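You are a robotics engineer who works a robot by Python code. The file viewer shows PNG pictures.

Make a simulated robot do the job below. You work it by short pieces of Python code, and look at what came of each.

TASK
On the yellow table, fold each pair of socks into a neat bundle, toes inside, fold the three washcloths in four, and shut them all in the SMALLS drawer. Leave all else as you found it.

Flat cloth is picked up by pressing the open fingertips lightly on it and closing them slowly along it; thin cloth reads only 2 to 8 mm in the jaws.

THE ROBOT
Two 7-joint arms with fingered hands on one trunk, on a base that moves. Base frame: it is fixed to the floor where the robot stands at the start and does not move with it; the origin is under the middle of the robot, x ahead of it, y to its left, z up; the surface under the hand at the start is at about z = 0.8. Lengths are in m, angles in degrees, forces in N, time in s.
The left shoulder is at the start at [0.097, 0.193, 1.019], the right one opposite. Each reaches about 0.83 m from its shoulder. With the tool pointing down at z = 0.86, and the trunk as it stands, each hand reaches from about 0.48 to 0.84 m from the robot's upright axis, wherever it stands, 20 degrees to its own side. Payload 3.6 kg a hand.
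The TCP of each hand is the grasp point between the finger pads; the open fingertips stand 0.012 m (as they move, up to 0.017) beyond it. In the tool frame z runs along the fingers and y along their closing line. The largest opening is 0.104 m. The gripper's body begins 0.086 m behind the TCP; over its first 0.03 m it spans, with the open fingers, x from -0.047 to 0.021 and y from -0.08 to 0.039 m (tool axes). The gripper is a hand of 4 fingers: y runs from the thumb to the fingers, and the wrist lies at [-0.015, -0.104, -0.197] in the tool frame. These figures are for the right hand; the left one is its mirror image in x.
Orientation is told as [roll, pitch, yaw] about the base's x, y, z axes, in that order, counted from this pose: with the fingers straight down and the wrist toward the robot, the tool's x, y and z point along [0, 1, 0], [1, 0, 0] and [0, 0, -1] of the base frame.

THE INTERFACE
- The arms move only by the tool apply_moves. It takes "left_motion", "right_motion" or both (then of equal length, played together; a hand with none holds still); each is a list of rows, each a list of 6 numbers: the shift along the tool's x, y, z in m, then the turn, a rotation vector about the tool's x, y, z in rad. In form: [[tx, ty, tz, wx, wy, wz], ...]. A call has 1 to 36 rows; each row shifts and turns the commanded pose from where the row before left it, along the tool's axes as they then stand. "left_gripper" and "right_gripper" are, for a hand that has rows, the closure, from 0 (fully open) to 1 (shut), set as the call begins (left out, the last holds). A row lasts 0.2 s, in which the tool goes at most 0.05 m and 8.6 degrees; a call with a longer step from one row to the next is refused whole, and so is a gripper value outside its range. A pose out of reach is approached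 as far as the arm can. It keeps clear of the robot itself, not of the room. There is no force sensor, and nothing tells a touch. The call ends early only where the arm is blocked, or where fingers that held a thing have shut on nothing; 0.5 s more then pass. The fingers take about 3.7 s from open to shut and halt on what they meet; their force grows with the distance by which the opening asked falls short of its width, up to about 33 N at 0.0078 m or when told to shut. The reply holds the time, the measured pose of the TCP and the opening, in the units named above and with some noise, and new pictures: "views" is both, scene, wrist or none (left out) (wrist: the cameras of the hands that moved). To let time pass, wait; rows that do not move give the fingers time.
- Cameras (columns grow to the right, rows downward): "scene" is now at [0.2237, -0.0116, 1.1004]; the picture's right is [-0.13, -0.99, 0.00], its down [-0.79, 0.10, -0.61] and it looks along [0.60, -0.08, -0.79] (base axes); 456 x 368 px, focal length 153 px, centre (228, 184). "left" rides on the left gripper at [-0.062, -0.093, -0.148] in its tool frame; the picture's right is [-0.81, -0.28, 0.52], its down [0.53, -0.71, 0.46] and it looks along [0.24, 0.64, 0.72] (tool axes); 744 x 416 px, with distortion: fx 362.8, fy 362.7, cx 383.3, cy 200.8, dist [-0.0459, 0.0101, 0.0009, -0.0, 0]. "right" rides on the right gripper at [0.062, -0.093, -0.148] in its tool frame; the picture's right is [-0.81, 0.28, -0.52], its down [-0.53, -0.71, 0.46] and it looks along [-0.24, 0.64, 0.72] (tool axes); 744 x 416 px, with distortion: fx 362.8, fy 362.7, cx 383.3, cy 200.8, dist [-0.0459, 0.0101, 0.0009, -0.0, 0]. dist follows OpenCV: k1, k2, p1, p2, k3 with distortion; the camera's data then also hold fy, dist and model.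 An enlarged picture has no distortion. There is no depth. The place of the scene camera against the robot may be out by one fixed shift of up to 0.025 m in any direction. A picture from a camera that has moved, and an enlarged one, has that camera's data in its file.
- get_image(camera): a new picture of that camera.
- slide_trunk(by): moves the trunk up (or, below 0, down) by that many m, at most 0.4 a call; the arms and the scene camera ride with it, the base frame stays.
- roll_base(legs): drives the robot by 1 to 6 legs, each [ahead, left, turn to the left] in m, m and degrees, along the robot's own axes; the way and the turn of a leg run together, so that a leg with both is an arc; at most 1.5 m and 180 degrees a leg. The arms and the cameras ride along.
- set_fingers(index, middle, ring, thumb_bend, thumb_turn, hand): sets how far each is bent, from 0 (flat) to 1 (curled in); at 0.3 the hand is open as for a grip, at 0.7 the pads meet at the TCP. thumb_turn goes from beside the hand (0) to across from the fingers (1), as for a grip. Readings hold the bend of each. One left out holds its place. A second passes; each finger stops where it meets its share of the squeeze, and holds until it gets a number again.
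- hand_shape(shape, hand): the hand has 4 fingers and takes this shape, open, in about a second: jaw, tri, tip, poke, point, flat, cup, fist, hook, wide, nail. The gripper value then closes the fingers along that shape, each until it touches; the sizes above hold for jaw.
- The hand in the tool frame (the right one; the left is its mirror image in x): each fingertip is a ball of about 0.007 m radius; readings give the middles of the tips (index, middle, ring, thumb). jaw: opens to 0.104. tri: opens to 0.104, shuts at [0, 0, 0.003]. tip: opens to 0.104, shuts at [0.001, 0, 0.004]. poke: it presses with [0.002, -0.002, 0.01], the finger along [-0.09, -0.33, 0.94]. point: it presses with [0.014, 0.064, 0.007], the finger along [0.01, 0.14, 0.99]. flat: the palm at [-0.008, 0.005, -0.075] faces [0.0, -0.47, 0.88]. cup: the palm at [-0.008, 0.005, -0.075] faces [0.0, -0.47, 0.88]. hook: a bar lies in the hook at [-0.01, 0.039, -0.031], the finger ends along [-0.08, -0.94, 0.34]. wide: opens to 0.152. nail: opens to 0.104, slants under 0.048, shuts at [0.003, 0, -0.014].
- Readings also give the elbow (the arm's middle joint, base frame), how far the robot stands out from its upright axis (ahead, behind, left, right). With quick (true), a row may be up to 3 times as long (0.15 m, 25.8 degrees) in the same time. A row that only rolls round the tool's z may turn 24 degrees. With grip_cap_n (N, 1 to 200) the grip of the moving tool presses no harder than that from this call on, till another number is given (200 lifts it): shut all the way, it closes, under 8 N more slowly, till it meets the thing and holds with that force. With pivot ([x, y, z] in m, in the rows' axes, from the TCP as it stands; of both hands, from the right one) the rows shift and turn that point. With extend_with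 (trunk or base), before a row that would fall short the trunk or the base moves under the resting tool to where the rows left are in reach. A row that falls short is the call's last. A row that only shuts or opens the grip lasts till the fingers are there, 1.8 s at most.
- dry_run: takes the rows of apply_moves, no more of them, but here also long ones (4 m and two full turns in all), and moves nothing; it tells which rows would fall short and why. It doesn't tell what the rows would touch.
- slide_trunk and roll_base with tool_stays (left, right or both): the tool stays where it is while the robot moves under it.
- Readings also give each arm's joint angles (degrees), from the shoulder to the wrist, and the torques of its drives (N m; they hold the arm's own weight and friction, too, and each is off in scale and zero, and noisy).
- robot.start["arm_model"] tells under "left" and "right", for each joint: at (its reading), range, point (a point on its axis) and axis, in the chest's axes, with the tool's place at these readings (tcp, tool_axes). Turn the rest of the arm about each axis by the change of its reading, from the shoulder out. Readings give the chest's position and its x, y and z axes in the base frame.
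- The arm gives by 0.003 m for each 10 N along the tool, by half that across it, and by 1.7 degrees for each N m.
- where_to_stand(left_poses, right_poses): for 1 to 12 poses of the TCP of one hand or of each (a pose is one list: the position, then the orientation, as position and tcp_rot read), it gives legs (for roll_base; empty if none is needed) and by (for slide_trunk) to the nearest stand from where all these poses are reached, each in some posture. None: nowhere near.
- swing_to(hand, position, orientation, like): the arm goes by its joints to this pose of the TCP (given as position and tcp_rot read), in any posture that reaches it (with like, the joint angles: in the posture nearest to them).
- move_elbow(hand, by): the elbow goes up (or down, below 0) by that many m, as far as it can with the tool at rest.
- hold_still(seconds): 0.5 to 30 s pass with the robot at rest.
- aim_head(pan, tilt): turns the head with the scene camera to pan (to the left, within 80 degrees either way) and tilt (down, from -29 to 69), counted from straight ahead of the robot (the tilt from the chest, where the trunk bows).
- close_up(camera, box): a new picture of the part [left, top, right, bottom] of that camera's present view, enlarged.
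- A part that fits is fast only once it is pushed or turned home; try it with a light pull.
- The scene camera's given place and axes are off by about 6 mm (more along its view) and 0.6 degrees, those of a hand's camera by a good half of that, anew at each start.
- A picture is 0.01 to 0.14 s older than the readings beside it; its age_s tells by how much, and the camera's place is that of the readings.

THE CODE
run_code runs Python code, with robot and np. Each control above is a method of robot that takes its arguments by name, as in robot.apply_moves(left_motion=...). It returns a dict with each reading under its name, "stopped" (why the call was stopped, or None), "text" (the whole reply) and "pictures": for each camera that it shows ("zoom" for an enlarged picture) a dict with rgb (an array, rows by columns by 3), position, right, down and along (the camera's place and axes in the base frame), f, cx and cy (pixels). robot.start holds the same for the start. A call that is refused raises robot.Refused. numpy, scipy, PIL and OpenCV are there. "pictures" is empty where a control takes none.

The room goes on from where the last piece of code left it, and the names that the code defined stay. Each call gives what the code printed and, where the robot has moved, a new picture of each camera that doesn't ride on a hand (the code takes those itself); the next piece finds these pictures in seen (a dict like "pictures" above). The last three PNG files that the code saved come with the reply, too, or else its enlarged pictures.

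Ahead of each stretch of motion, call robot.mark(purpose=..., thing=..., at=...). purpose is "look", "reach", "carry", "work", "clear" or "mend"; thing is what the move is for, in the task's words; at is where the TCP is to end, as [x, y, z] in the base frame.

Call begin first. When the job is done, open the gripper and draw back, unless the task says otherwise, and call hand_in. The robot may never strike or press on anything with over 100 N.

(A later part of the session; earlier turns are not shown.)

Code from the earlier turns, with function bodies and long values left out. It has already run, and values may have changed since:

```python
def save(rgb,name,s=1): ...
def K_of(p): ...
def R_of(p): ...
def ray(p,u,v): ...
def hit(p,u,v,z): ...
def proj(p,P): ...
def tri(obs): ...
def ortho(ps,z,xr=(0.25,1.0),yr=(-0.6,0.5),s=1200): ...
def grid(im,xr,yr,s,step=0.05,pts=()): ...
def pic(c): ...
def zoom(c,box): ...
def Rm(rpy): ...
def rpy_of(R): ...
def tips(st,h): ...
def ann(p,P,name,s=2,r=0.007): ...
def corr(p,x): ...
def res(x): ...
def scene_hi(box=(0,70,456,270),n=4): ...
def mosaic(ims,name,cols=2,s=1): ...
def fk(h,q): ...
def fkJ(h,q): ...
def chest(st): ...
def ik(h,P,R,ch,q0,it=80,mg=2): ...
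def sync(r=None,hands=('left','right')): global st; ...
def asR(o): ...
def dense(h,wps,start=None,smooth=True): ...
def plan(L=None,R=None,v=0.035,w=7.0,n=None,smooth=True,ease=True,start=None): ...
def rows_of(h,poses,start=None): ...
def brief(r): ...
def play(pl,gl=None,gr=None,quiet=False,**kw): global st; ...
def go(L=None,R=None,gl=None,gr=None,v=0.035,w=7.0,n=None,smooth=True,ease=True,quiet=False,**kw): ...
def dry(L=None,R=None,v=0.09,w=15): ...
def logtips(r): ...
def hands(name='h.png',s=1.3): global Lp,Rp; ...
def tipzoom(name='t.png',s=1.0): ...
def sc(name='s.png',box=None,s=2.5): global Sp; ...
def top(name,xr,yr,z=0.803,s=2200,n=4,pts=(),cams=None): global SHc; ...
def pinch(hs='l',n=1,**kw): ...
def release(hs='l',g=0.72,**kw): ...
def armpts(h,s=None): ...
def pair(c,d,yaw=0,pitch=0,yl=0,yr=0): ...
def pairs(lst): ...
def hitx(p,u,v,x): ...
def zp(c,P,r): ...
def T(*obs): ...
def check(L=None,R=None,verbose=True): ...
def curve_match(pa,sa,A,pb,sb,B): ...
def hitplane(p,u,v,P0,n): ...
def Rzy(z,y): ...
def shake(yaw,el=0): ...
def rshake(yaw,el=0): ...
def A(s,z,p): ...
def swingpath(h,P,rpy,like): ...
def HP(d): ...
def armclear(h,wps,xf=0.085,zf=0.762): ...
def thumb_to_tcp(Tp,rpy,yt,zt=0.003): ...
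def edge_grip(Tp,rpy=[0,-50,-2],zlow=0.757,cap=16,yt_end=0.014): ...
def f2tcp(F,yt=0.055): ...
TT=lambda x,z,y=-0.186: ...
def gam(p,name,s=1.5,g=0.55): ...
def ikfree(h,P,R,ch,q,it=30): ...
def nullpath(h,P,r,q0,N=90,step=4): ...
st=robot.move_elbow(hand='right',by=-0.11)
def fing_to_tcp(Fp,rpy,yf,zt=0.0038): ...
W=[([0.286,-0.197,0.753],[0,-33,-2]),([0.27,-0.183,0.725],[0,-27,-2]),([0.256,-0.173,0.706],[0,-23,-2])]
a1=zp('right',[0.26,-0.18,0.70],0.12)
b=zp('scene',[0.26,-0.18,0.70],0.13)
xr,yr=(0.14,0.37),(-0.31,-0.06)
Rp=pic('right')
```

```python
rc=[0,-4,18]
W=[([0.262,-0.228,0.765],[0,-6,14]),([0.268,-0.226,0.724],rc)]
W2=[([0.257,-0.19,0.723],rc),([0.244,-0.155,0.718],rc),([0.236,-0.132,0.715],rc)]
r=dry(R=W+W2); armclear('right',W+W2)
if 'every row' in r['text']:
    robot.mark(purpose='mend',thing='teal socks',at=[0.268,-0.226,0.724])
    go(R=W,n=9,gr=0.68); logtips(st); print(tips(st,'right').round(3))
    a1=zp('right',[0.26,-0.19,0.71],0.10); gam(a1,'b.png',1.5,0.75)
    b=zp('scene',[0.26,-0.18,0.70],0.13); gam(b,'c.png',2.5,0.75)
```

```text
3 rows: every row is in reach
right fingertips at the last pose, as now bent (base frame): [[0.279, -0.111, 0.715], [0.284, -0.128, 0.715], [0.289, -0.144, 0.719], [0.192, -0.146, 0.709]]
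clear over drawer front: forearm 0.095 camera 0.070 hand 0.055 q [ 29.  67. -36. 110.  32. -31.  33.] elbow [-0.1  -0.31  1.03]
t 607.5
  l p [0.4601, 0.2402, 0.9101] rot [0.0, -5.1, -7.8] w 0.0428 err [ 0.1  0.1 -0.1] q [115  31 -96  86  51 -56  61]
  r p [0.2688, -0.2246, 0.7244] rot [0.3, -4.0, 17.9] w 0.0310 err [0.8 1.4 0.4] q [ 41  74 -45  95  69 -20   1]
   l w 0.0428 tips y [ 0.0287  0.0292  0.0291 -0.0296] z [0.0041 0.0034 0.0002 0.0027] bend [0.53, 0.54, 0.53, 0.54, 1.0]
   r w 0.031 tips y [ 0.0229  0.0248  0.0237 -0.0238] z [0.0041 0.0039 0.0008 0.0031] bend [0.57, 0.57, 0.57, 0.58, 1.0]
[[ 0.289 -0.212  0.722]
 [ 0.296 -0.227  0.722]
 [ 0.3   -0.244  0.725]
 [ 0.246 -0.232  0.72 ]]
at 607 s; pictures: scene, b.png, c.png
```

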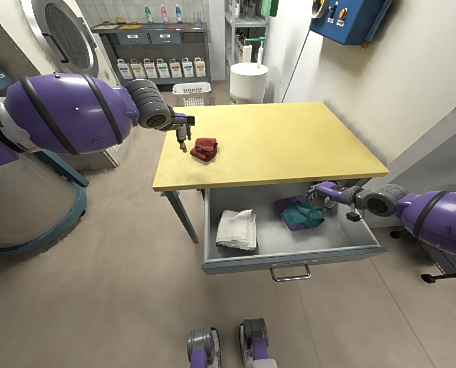

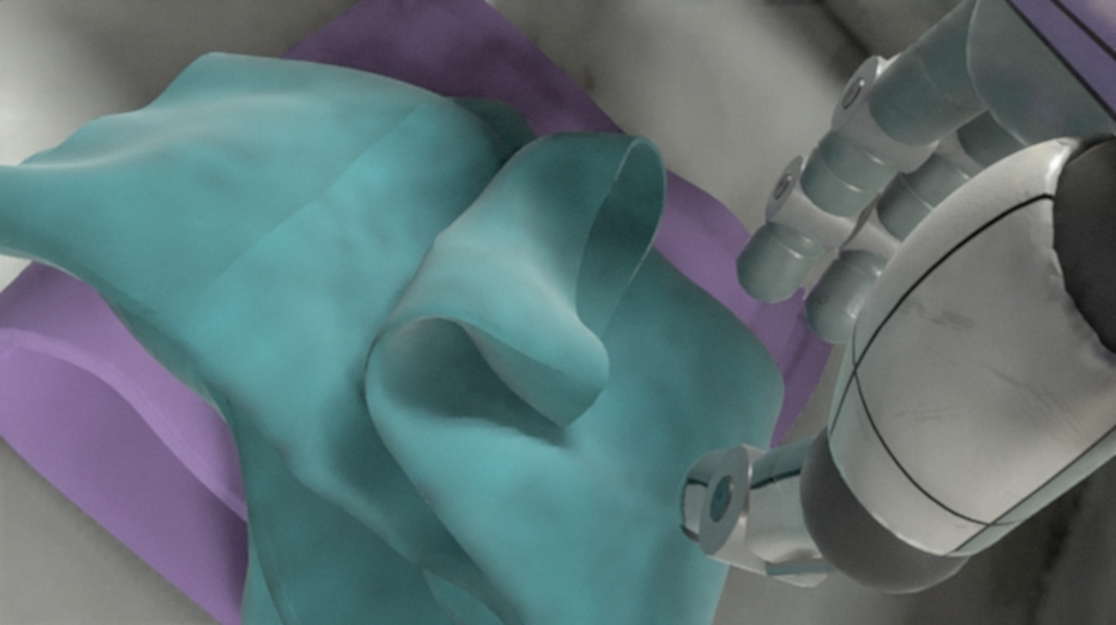

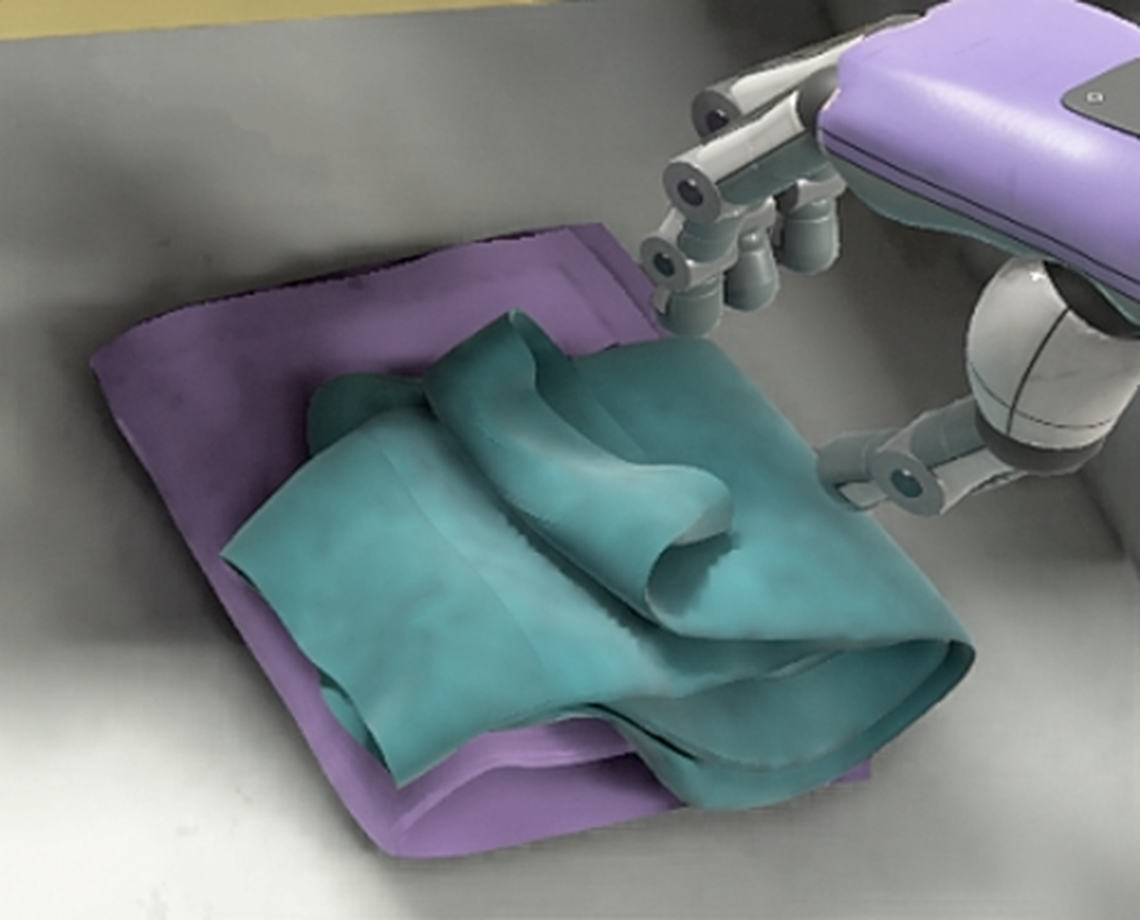

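```python
for nm,pa,pb in [('near corner',(565,425),(472,498)),('bulge',(608,365),(480,480)),('far rim',(645,140),(452,375)),('fold near',(367,375),(402,515)),('farfold corner',(780,385),(528,447)),('low cuff far',(208,55),(252,400))]:
    print(nm,T((a1,1.5,*pa),(Rp,1.5,*pb)))
```

```text
near corner (array([ 0.244, -0.204,  0.712]), array([1.4, 1.4]))
bulge (array([ 0.249, -0.202,  0.722]), array([0.5, 0.5]))
far rim (array([ 0.297, -0.175,  0.718]), array([0.6, 0.6]))
fold near (array([ 0.224, -0.177,  0.714]), array([0.8, 0.8]))
farfold corner (array([ 0.294, -0.233,  0.698]), array([0.7, 0.7]))
low cuff far (array([ 0.261, -0.103,  0.685]), array([1.2, 1.2]))
at 607 s; pictures: none, as the robot has not moved
```

```python
W2=[([0.267,-0.212,0.7185],rc),([0.259,-0.186,0.720],rc),([0.249,-0.155,0.720],rc),([0.241,-0.13,0.714],rc)]
robot.mark(purpose='mend',thing='teal socks',at=[0.241,-0.13,0.714])
go(R=W2,v=0.012); logtips(st)
a1=zp('right',[0.25,-0.16,0.71],0.11); gam(a1,'b.png',1.5,0.75)
b=zp('scene',[0.26,-0.18,0.70],0.13); gam(b,'c.png',2.5,0.75)
```

```text
t 609.7
  l p [0.4601, 0.2402, 0.9101] rot [0.0, -5.1, -7.8] w 0.0428 err [ 0.1  0.1 -0.1] q [115  31 -96  86  51 -56  61]
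  r p [0.2416, -0.1286, 0.714] rot [0.2, -4.0, 17.9] w 0.0310 err [0.6 1.4 0. ] q [ 29  65 -34 110  33 -32  30]
   l w 0.0428 tips y [ 0.0287  0.0292  0.0291 -0.0296] z [0.0041 0.0034 0.0002 0.0027] bend [0.53, 0.54, 0.53, 0.54, 1.0]
   r w 0.031 tips y [ 0.0229  0.0248  0.0237 -0.0238] z [0.0041 0.0039 0.0008 0.0031] bend [0.57, 0.57, 0.57, 0.58, 1.0]
at 610 s; pictures: scene, b.png, c.png
```

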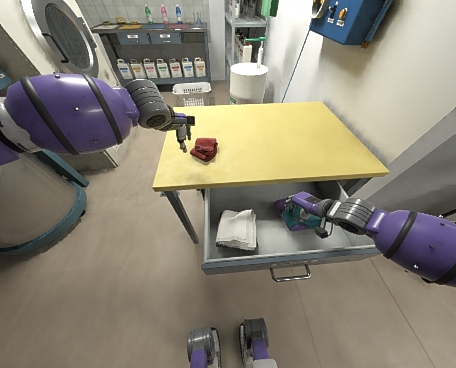

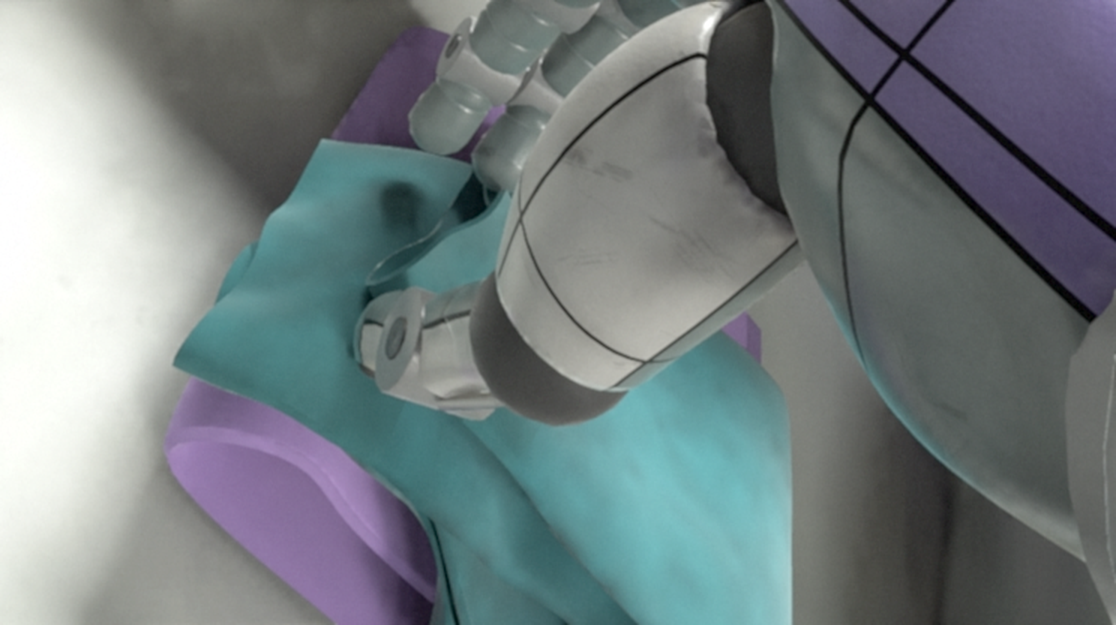

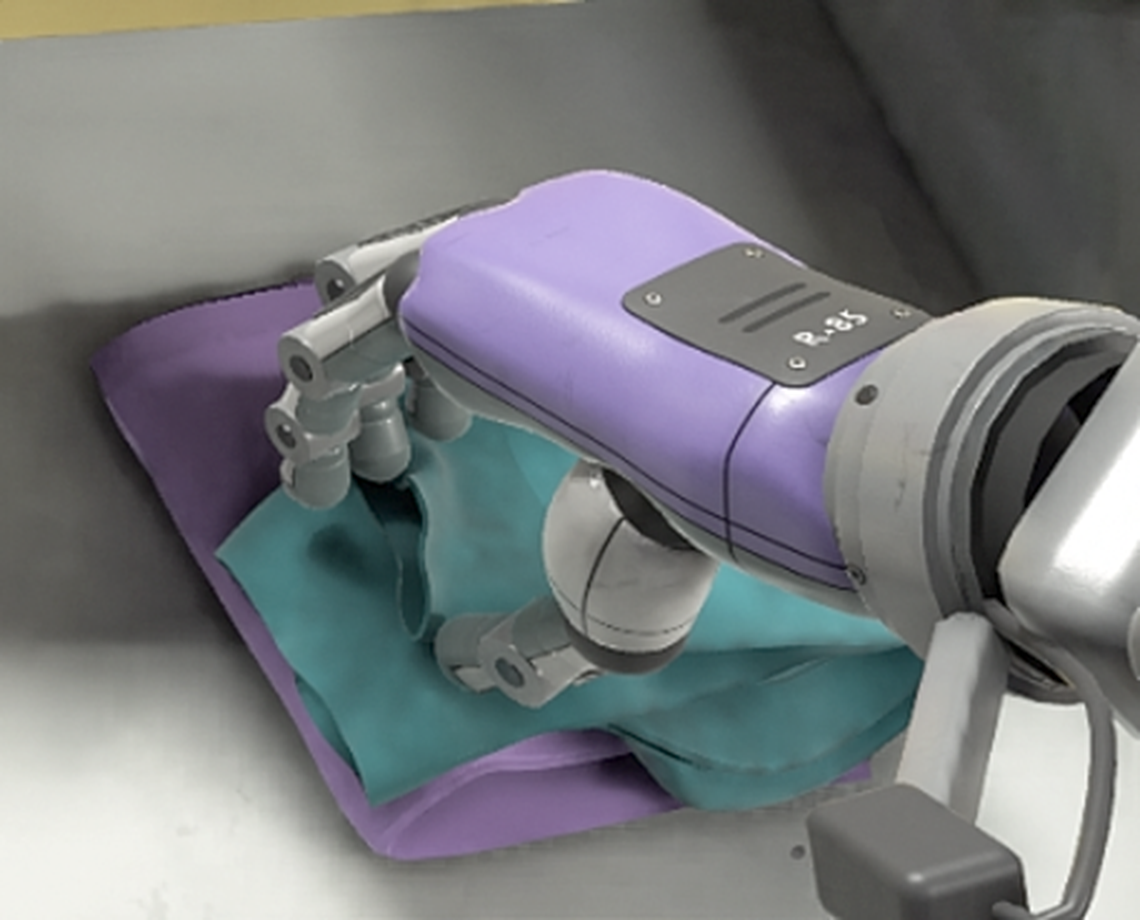

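```python
WL=[([0.505,0.205,0.905],[0,-3,-8]),([0.548,0.175,0.875],[0,0,-8]),([0.552,0.173,0.835],[0,0,-8])]
WR=[([0.24,-0.126,0.745],[0,-6,16]),([0.243,-0.17,0.80],[0,-18,6]),([0.25,-0.215,0.825],[0,-30,0])]
r=dry(L=WL,R=WR); armclear('right',WR)
r2=dry(L=WL+[([0.47,0.09,0.825],[0,0,-8]),([0.395,-0.01,0.825],[0,0,-8])])
if 'every row' in r['text']:
    robot.mark(purpose='reach',thing='red socks',at=[0.552,0.173,0.835])
    go(L=WL,R=WR,v=0.025); logtips(st)
    c=zp('left',[0.535,0.185,0.815],0.11); gam(c,'a.png',1.5,0.75)
    a1=zp('right',[0.25,-0.17,0.70],0.12); gam(a1,'b.png',1.5,0.75)
    top('t.png',(0.10,0.40),(-0.30,0.22),z=0.69,s=2100)
```

```text
3 rows: left hand would fall short: row 3 (row 3: the arm is stretched; short by 0.019 m and 0.0 degrees; the last pose is in reach with the trunk moved by -0.05 m; with extend_with the robot looks for a place from which the rows are in reach)
left fingertips at the last pose, as now bent (base frame): [[0.579, 0.163, 0.831], [0.582, 0.18, 0.831], [0.584, 0.196, 0.835], [0.522, 0.177, 0.832]]
right fingertips at the last pose, as now bent (base frame): [[0.272, -0.208, 0.833], [0.273, -0.225, 0.834], [0.271, -0.242, 0.837], [0.231, -0.214, 0.811]]
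clear over drawer front: forearm 0.118 camera 0.095 hand 0.071 q [-13.  57.  14. 121.  -5. -21.  63.] elbow [-0.21 -0.3   1.02]
5 rows: left hand would fall short: row 2 (row 2: the arm is stretched; short by 0.009 m and 0.0 degrees; another posture of the arm reaches the last pose; with extend_with the robot looks for a place from which the rows are in reach)
left fingertips at the last pose, as now bent (base frame): [[0.422, -0.02, 0.821], [0.424, -0.003, 0.821], [0.427, 0.013, 0.825], [0.364, -0.005, 0.822]]
at 610 s; pictures: scene
```

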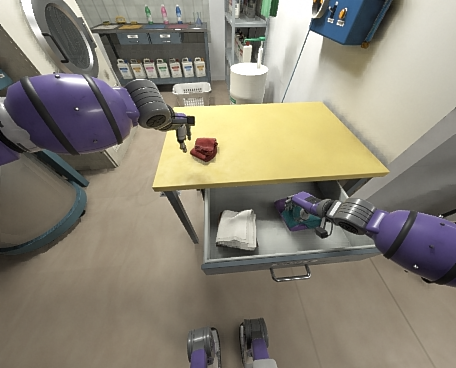

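```python
for P,r_ in [([0.545,0.176,0.826],[0,-6,-18]),([0.545,0.176,0.826],[0,-8,-18]),([0.548,0.176,0.827],[0,-10,-18]),([0.54,0.178,0.826],[0,-5,-18])]:
    r=dry(L=[([0.505,0.205,0.905],[0,-6,-14]),(list(np.array(P)+[-0.004,0,0.04]),r_),(P,r_)]); print()
print(st['chest position'])
```

```text
2 rows: every row is in reach
left fingertips at the last pose, as now bent (base frame): [[0.571, 0.161, 0.825], [0.576, 0.177, 0.825], [0.58, 0.193, 0.829], [0.517, 0.185, 0.82]]

2 rows: every row is in reach
left fingertips at the last pose, as now bent (base frame): [[0.571, 0.161, 0.826], [0.576, 0.177, 0.826], [0.58, 0.193, 0.83], [0.517, 0.185, 0.819]]

2 rows: every row is in reach
left fingertips at the last pose, as now bent (base frame): [[0.574, 0.161, 0.828], [0.579, 0.177, 0.828], [0.583, 0.193, 0.832], [0.52, 0.185, 0.819]]

2 rows: every row is in reach
left fingertips at the last pose, as now bent (base frame): [[0.566, 0.163, 0.825], [0.571, 0.179, 0.825], [0.576, 0.195, 0.828], [0.512, 0.187, 0.82]]

[-0.1426, 0.1596, 1.1719]
at 610 s; pictures: scene
```

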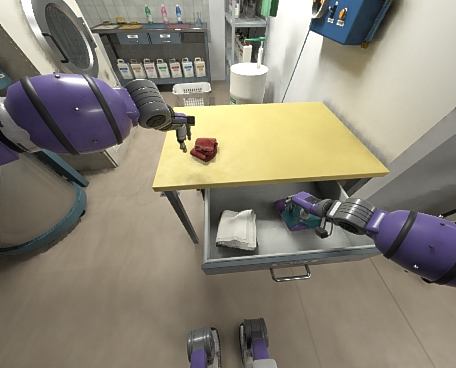

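```python
rl=[0,-6,-18]
WL=[([0.505,0.205,0.905],[0,-6,-14]),([0.541,0.176,0.872],rl),([0.545,0.174,0.836],rl)]
robot.mark(purpose='reach',thing='red socks',at=[0.545,0.174,0.827])
go(L=WL,R=WR,v=0.025); logtips(st)
c=zp('left',[0.535,0.185,0.815],0.11); gam(c,'a.png',1.5,0.75)
a1=zp('right',[0.25,-0.17,0.70],0.12); gam(a1,'b.png',1.5,0.75)
top('t.png',(0.10,0.40),(-0.30,0.22),z=0.69,s=2100)
```

```text
t 612.4
  l p [0.5443, 0.174, 0.8358] rot [0.1, -6.0, -18.1] w 0.0428 err [-0.7  0.  -0.2] q [105   5 -91  37  67 -37  24]
  r p [0.251, -0.215, 0.8256] rot [-0.2, -29.9, 0.1] w 0.0310 err [ 1.  -0.   0.6] q [-12  57  14 121  -3 -22  61]
   l w 0.0428 tips y [ 0.0287  0.0292  0.0291 -0.0296] z [0.0041 0.0034 0.0002 0.0027] bend [0.53, 0.53, 0.53, 0.54, 1.0]
   r w 0.031 tips y [ 0.0229  0.0248  0.0237 -0.0238] z [0.0041 0.0039 0.0008 0.0031] bend [0.57, 0.57, 0.57, 0.58, 1.0]
at 612 s; pictures: scene, a.png, b.png, t.png
```

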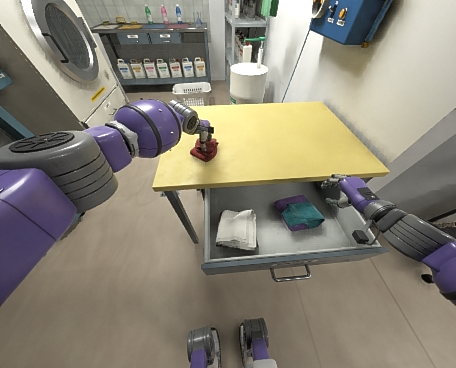

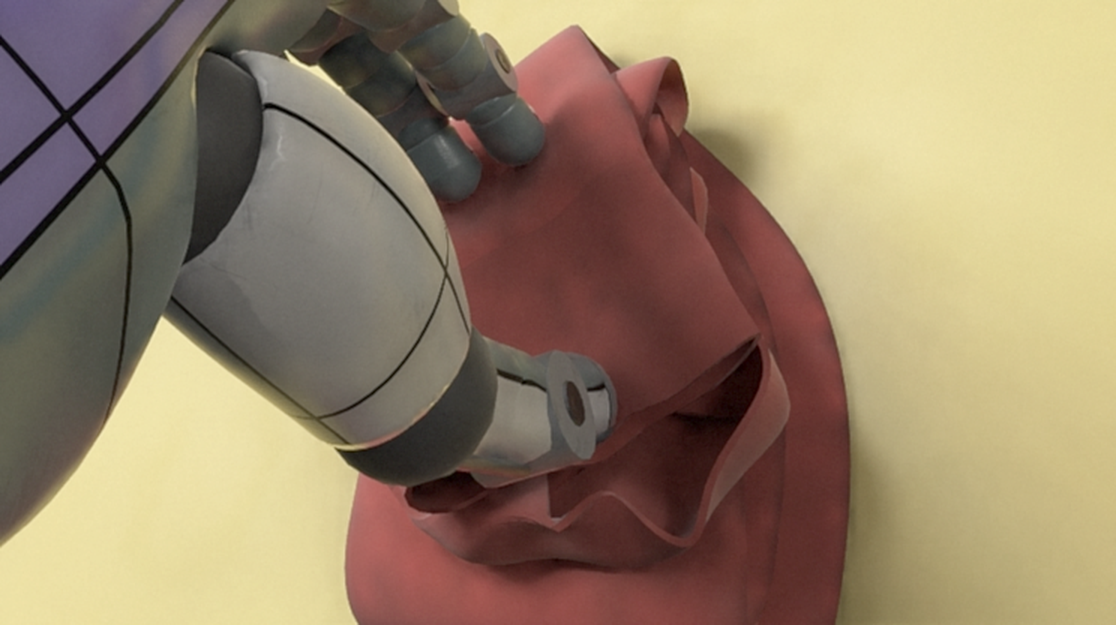

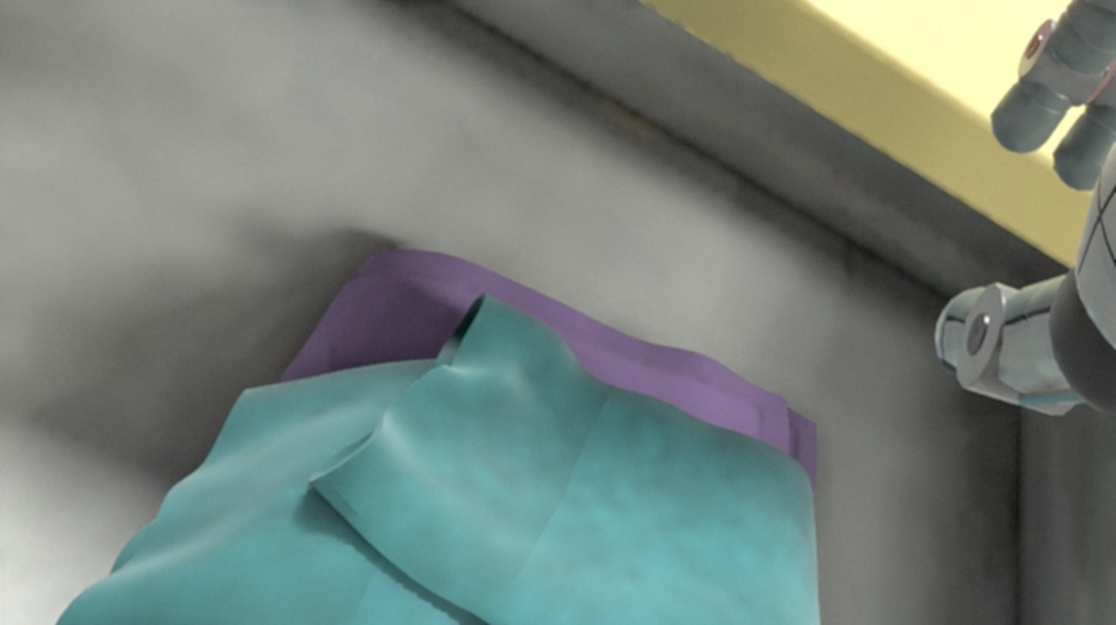

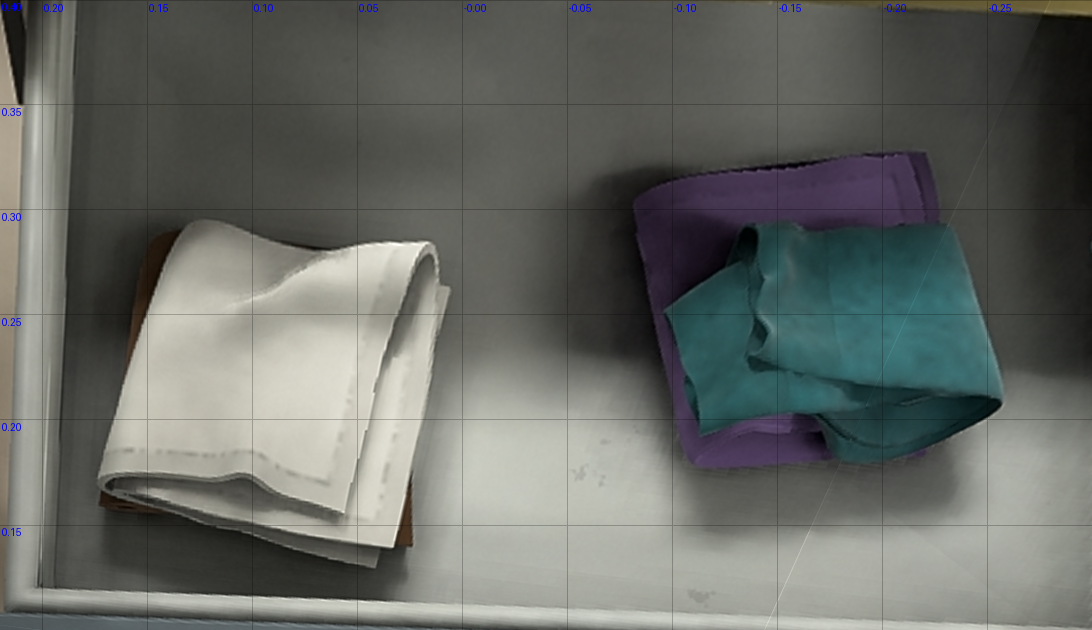

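```python
WL=[([0.542,0.173,0.8265],rl),([0.48,0.085,0.8245],[0,-3,-14]),([0.396,-0.011,0.8238],[0,-1,-10])]
r=dry(L=WL)
if 'every row' in r['text']:
    robot.mark(purpose='carry',thing='red socks',at=[0.396,-0.011,0.824])
    go(L=WL,v=0.02); logtips(st); print(tips(st,'left').round(3))
    c=zp('left',[0.37,-0.01,0.81],0.11); gam(c,'a.png',1.5,0.75)
    a1=zp('right',[0.35,-0.01,0.81],0.12); gam(a1,'b.png',1.5,0.75)
    b=zp('scene',[0.37,-0.01,0.81],0.12); gam(b,'c.png',2.5,0.75)
```

```text
3 rows: every row is in reach
left fingertips at the last pose, as now bent (base frame): [[0.422, -0.022, 0.82], [0.425, -0.005, 0.82], [0.428, 0.011, 0.824], [0.365, -0.005, 0.821]]
t 615.7
  l p [0.3964, -0.0102, 0.8262] rot [0.2, -1.3, -10.1] w 0.0447 err [0.4 0.8 2.4] q [102  -9 -93  59  40 -64  70]
  r p [0.2506, -0.214, 0.8257] rot [-0.2, -29.9, 0.1] w 0.0310 err [0.6 1.  0.7] q [-12  57  14 121  -3 -22  61]
   l w 0.0447 tips y [ 0.0287  0.0292  0.0291 -0.0306] z [0.0041 0.0034 0.0002 0.002 ] bend [0.53, 0.53, 0.53, 0.51, 1.0]
   r w 0.031 tips y [ 0.0229  0.0248  0.0237 -0.0238] z [0.0041 0.0039 0.0008 0.0031] bend [0.57, 0.57, 0.57, 0.58, 1.0]
[[ 0.424 -0.021  0.823]
 [ 0.427 -0.005  0.824]
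 [ 0.43   0.012  0.827]
 [ 0.366 -0.005  0.824]]
at 616 s; pictures: scene, a.png, b.png, c.png
```

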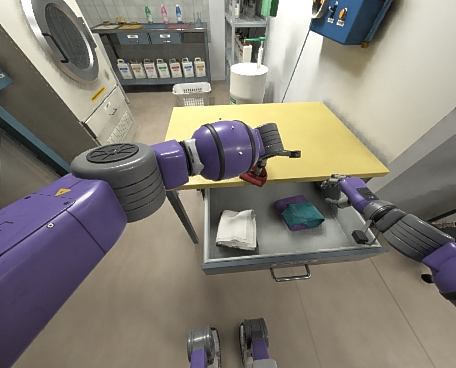

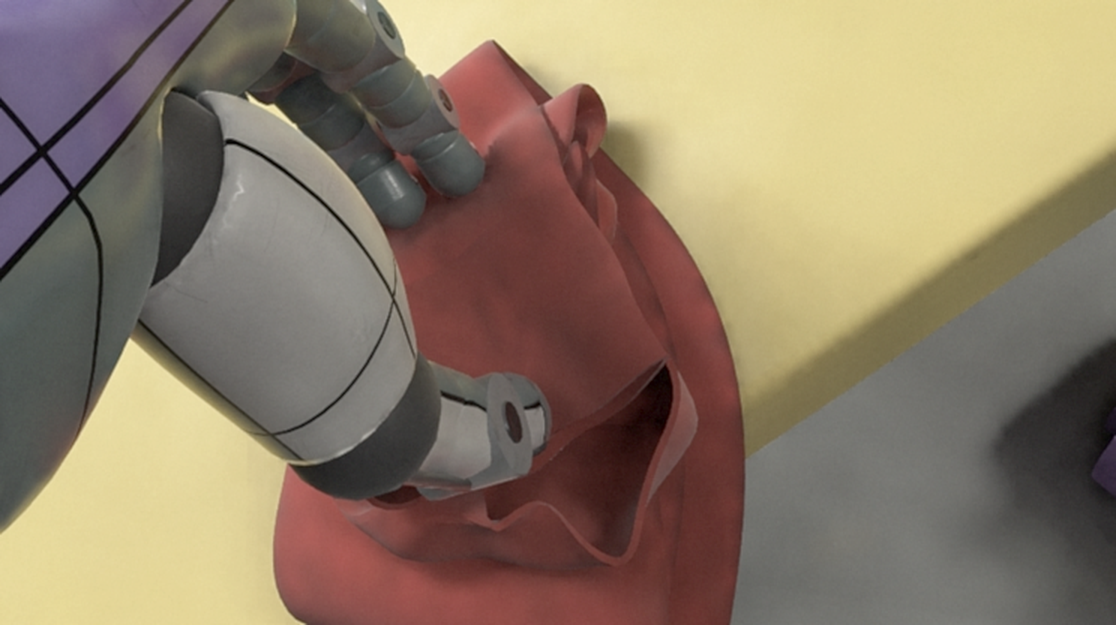

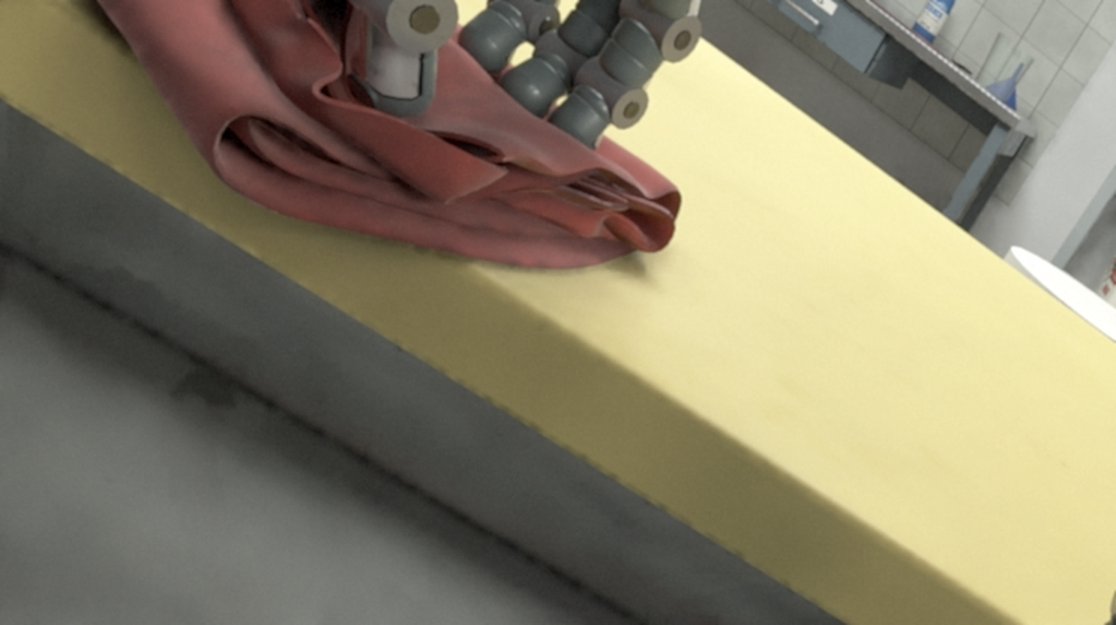

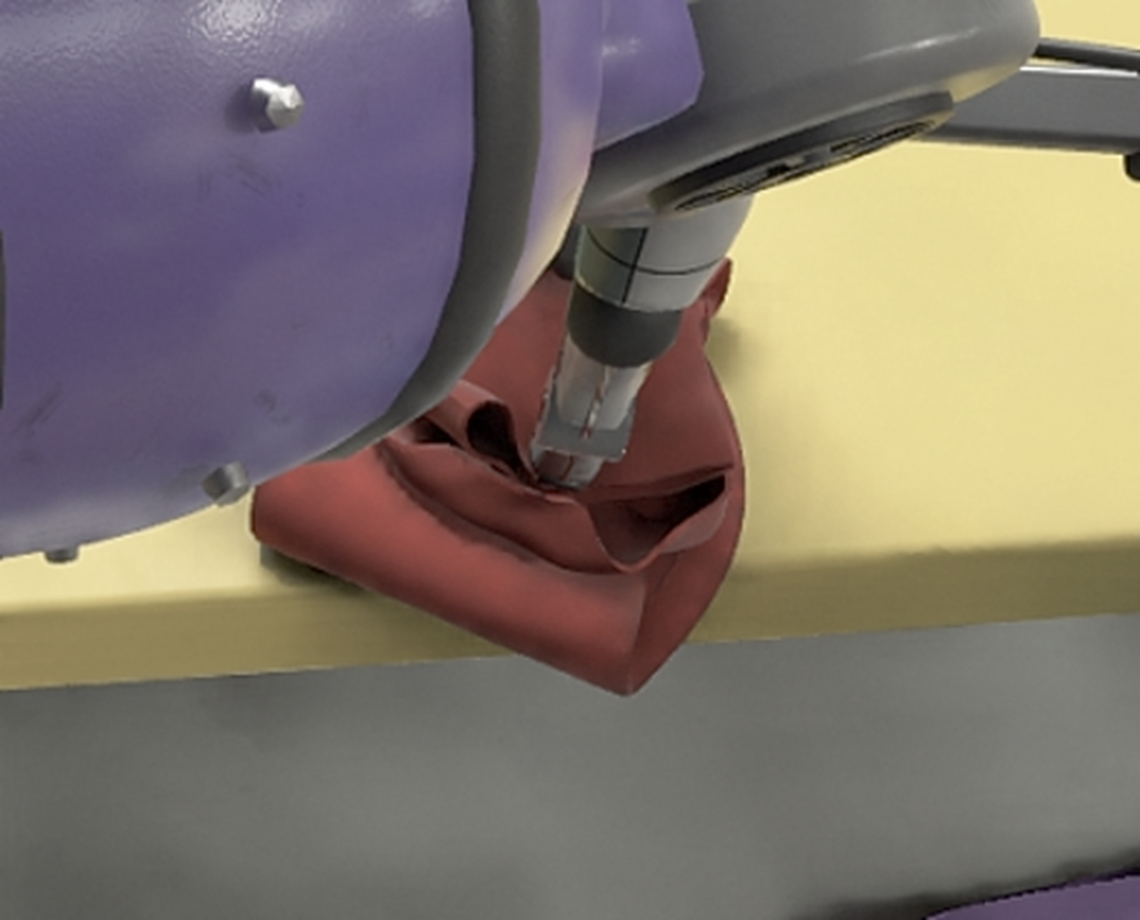

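```python
print(T((c,1.5,590,88),(a1,1.5,672,222),(b,2.5,728,262)))
c2=zp('left',[0.415,-0.05,0.815],0.045); gam(c2,'a.png',1.5,0.7)
a2=zp('right',[0.415,-0.05,0.815],0.045); gam(a2,'b.png',1.5,0.7)
xr,yr=(0.30,0.48),(-0.10,0.08)
save(grid(ortho(pic('left'),0.815,xr,yr,5000),xr,yr,5000),'u.png')
```

```text
(array([ 0.417, -0.057,  0.818]), array([1.7, 3.6, 1.9]))
at 616 s; pictures: a.png, b.png, u.png
```

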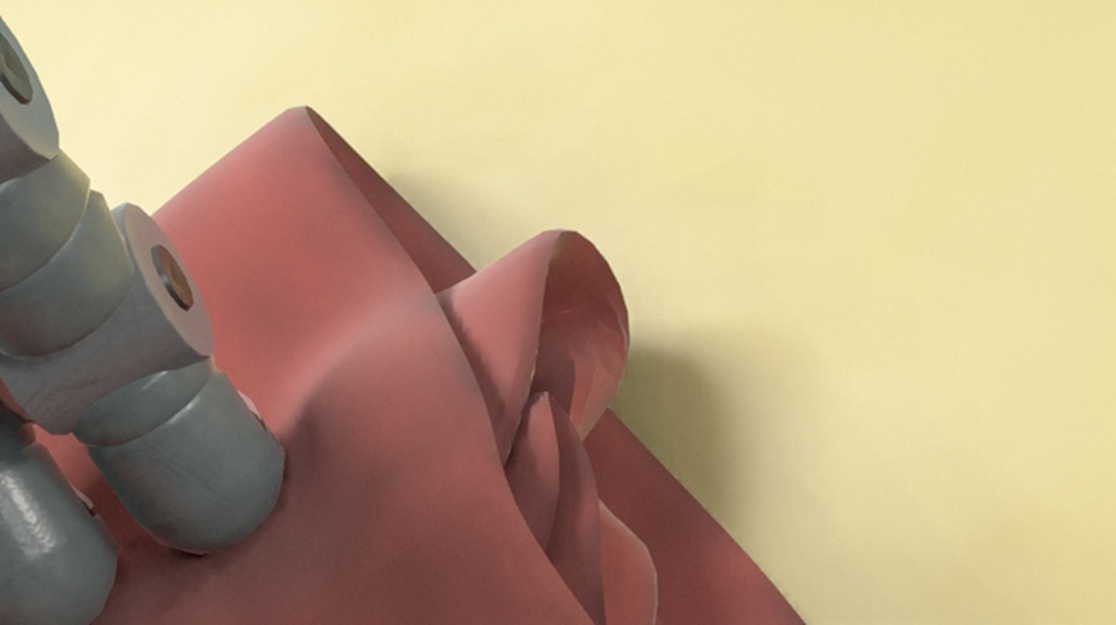

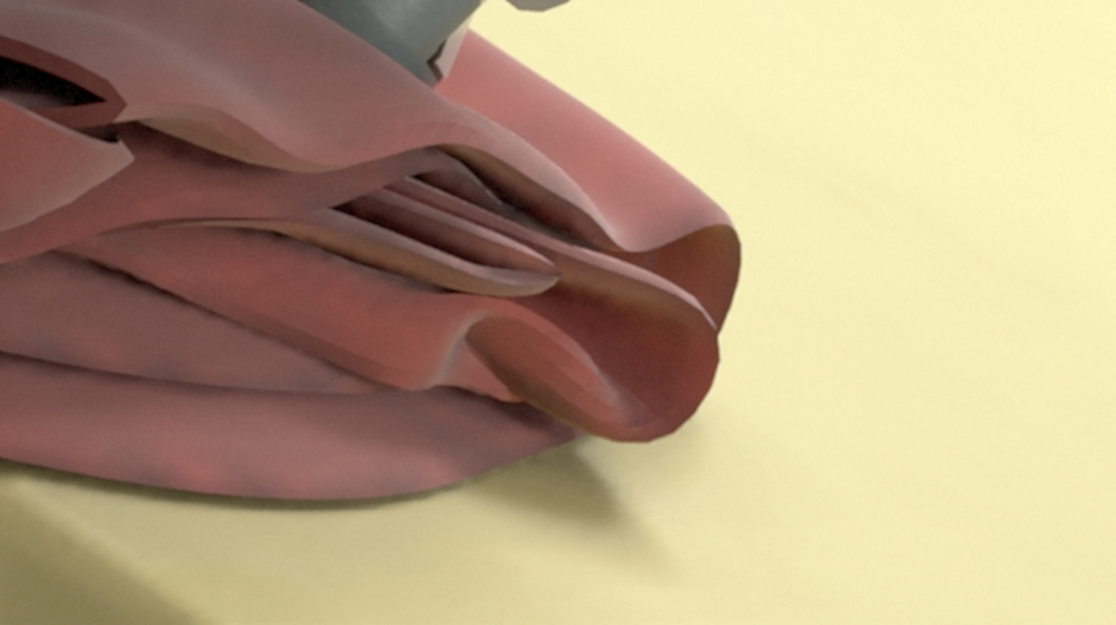

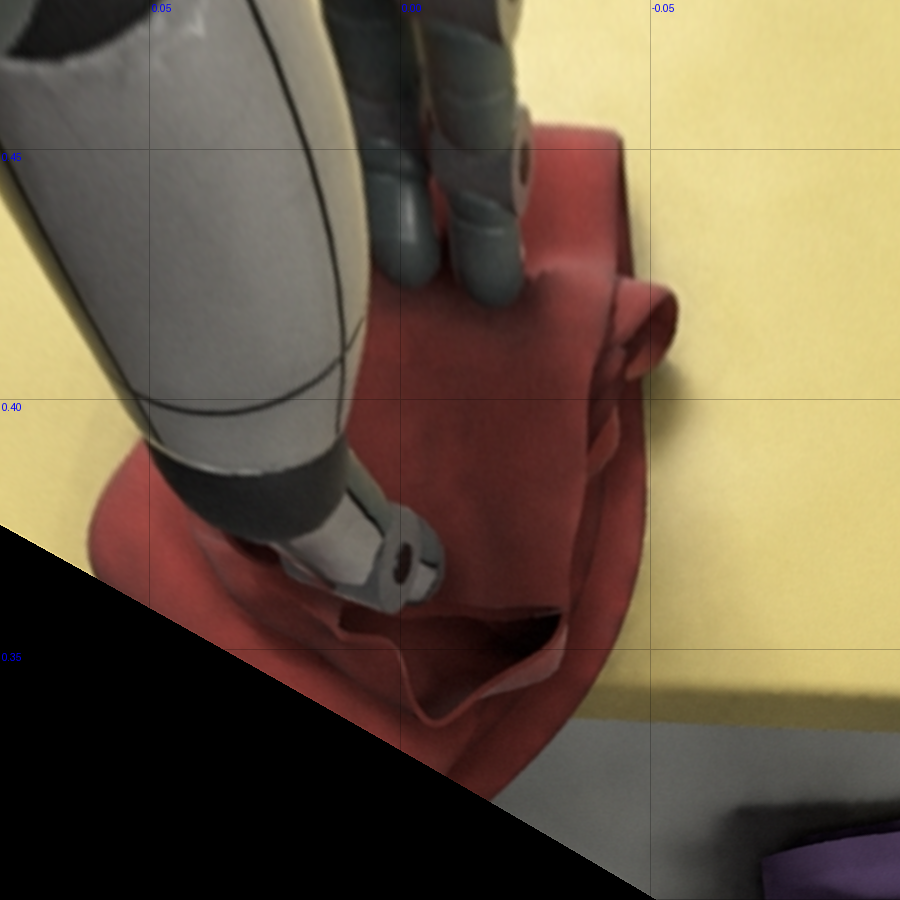

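```python
rg=[0,-50,-2]
Ppre=thumb_to_tcp([0.268,-0.012,0.768],rg,0.058)
robot.mark(purpose='clear',thing='red socks',at=[0.40,0.26,0.95])
go(L=[[0.396,-0.011,0.87]],v=0.018,ease=False,quiet=True)
WL=[([0.40,0.10,0.93],[0,-8,-10]),([0.40,0.22,0.95],[0,-14,-8]),([0.39,0.29,0.95],[0,-18,-5])]
WR=[([0.258,-0.18,0.83],[0,-35,-1]),([0.278,-0.09,0.83],[0,-45,-2]),(list(Ppre),rg)]
r=dry(L=WL,R=WR); armclear('right',WR)
if 'every row' in r['text']:
    robot.mark(purpose='reach',thing='red socks',at=list(Ppre))
    go(L=WL,R=WR,n=13,gr=0.03); print(tips(st,'right').round(3))
    a1=zp('right',[0.35,-0.01,0.815],0.10); gam(a1,'b.png',1.5,0.75)
    b=zp('scene',[0.37,-0.01,0.81],0.12); gam(b,'c.png',2.5,0.75)
```

```text
4 rows: every row is in reach
left fingertips at the last pose, as now bent (base frame): [[0.418, 0.282, 0.955], [0.42, 0.299, 0.955], [0.42, 0.315, 0.959], [0.363, 0.293, 0.938]]
right fingertips at the last pose, as now bent (base frame): [[0.322, -0.007, 0.83], [0.322, -0.024, 0.83], [0.318, -0.041, 0.833], [0.291, -0.012, 0.794]]
clear over drawer front: forearm 0.047 camera 0.057 hand 0.051 q [  9.   6.  -6. 117. -46. -14.  49.] elbow [-0.2  -0.06  0.86]
t 620.5
  l p [0.3907, 0.2896, 0.95] rot [-0.2, -18.0, -5.3] w 0.0438 err [ 0.7 -0.4  0. ] q [108  50 -88 117  29 -65  75]
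  r p [0.3039, -0.0122, 0.815] rot [-0.3, -50.0, -1.9] w 0.0994 err [0.9 1.  0.6] q [  9   6  -6 117 -46 -14  48]
[[ 0.343 -0.008  0.855]
 [ 0.343 -0.025  0.857]
 [ 0.34  -0.041  0.859]
 [ 0.268 -0.011  0.77 ]]
at 620 s; pictures: scene, b.png, c.png
```

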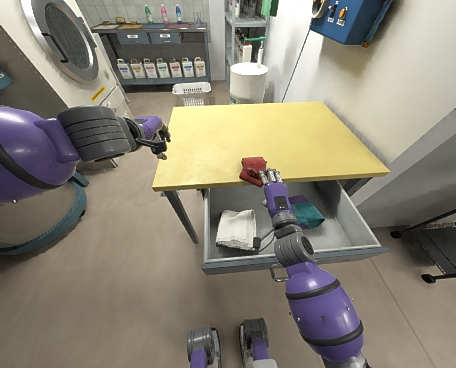

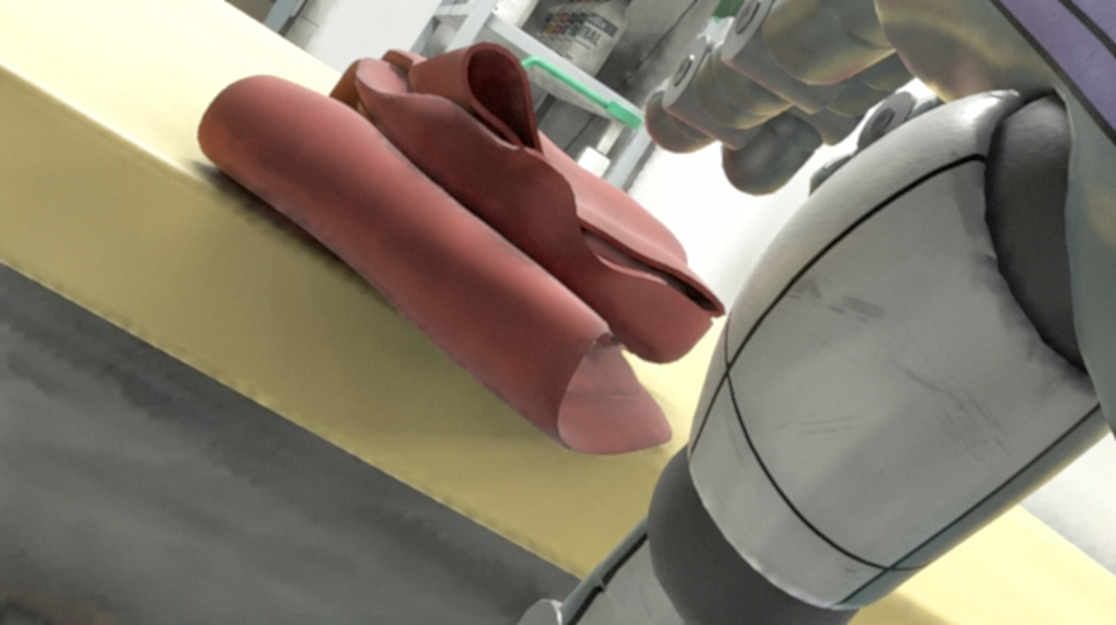

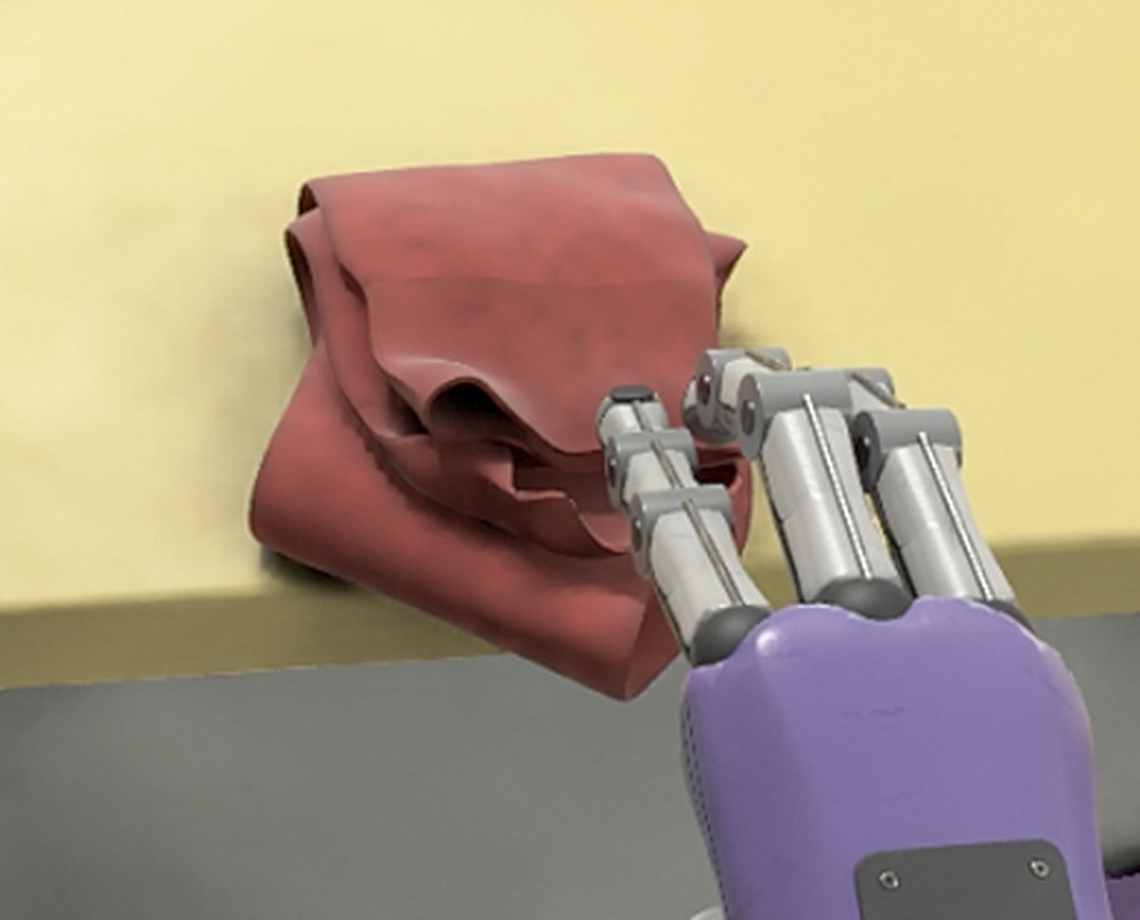

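```python
for nm,pa,pb in [('near corner',(563,445),(625,700)),('left corner',(200,135),(252,520)),('cuff hump',(485,45),(468,378)),('lower cuff bump',(572,185),(562,492)),('upper cuff mid',(585,222),(570,452))]:
    print(nm,T((a1,1.5,*pa),(b,2.5,*pb)))
xr,yr=(0.30,0.48),(-0.10,0.08)
top('t.png',xr,yr,z=0.825,s=5000)
```

```text
near corner (array([ 0.311, -0.009,  0.802]), array([1.3, 1.3]))
left corner (array([0.364, 0.06 , 0.807]), array([1.2, 1.2]))
cuff hump (array([0.361, 0.023, 0.849]), array([2.9, 2.9]))
lower cuff bump (array([0.34 , 0.004, 0.836]), array([0.3, 0.3]))
upper cuff mid (array([ 0.354, -0.004,  0.831]), array([2.2, 2.2]))
at 620 s; pictures: t.png
```

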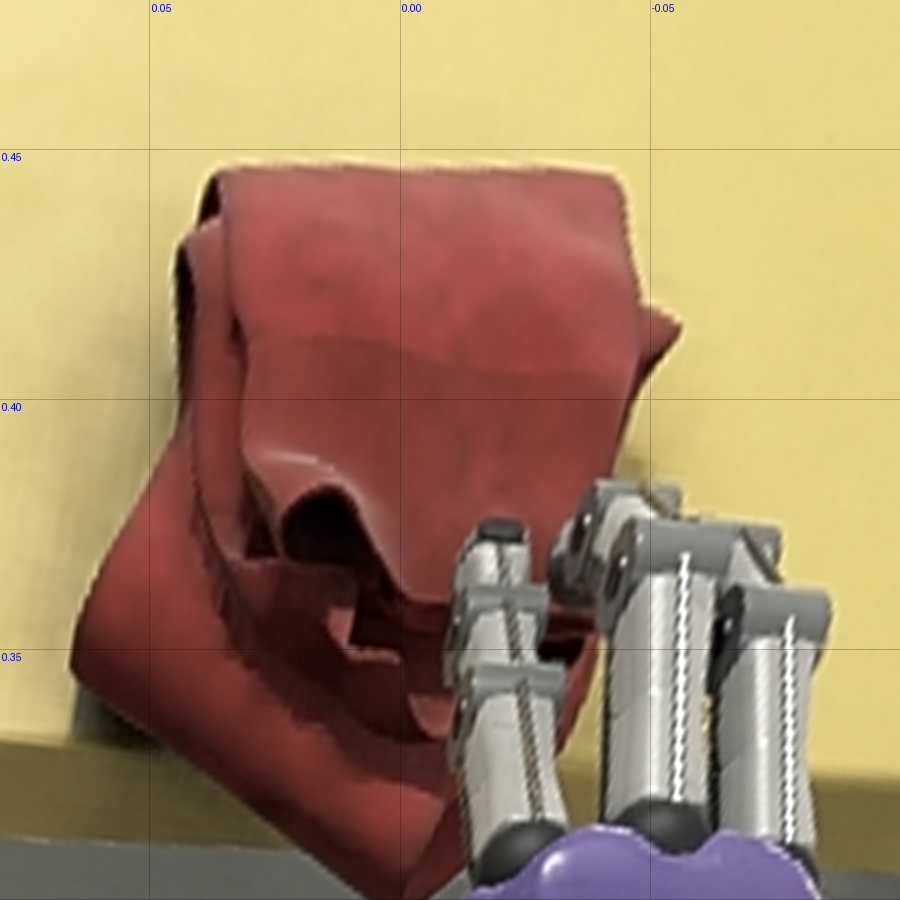

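```python
P0=thumb_to_tcp([0.315,-0.002,0.771],rg,0.053)
P=thumb_to_tcp([0.340,0.0,0.773],rg,0.042)
robot.mark(purpose='reach',thing='red socks',at=list(P))
go(R=[list(P0)],n=3,ease=False,quiet=True)
go(R=[list(P)],n=5,ease=False,gr=0.35); logtips(st); print(tips(st,'right').round(3))
a1=zp('right',[0.355,0.0,0.81],0.10); gam(a1,'b.png',1.5,0.75)
b=zp('scene',[0.37,-0.01,0.81],0.12); gam(b,'c.png',2.5,0.75)
```

```text
t 622.9
  l p [0.3898, 0.2898, 0.9496] rot [-0.2, -17.9, -5.3] w 0.0438 err [-0.2 -0.2 -0.4] q [108  50 -88 117  29 -65  75]
  r p [0.3658, -0.0003, 0.8073] rot [-0.3, -49.9, -1.9] w 0.0674 err [1.1 0.6 0.2] q [ 21   5  -8 105 -47 -15  50]
   l w 0.0438 tips y [ 0.0287  0.0292  0.0291 -0.0296] z [0.0041 0.0034 0.0002 0.0028] bend [0.53, 0.53, 0.53, 0.53, 1.0]
   r w 0.0674 tips y [ 0.0412  0.0412  0.0413 -0.0405] z [0.0048 0.0038 0.0008 0.0027] bend [0.44, 0.44, 0.44, 0.45, 0.99]
[[ 0.396  0.006  0.836]
 [ 0.395 -0.013  0.836]
 [ 0.392 -0.029  0.838]
 [ 0.342  0.     0.775]]
at 623 s; pictures: scene, b.png, c.png
```

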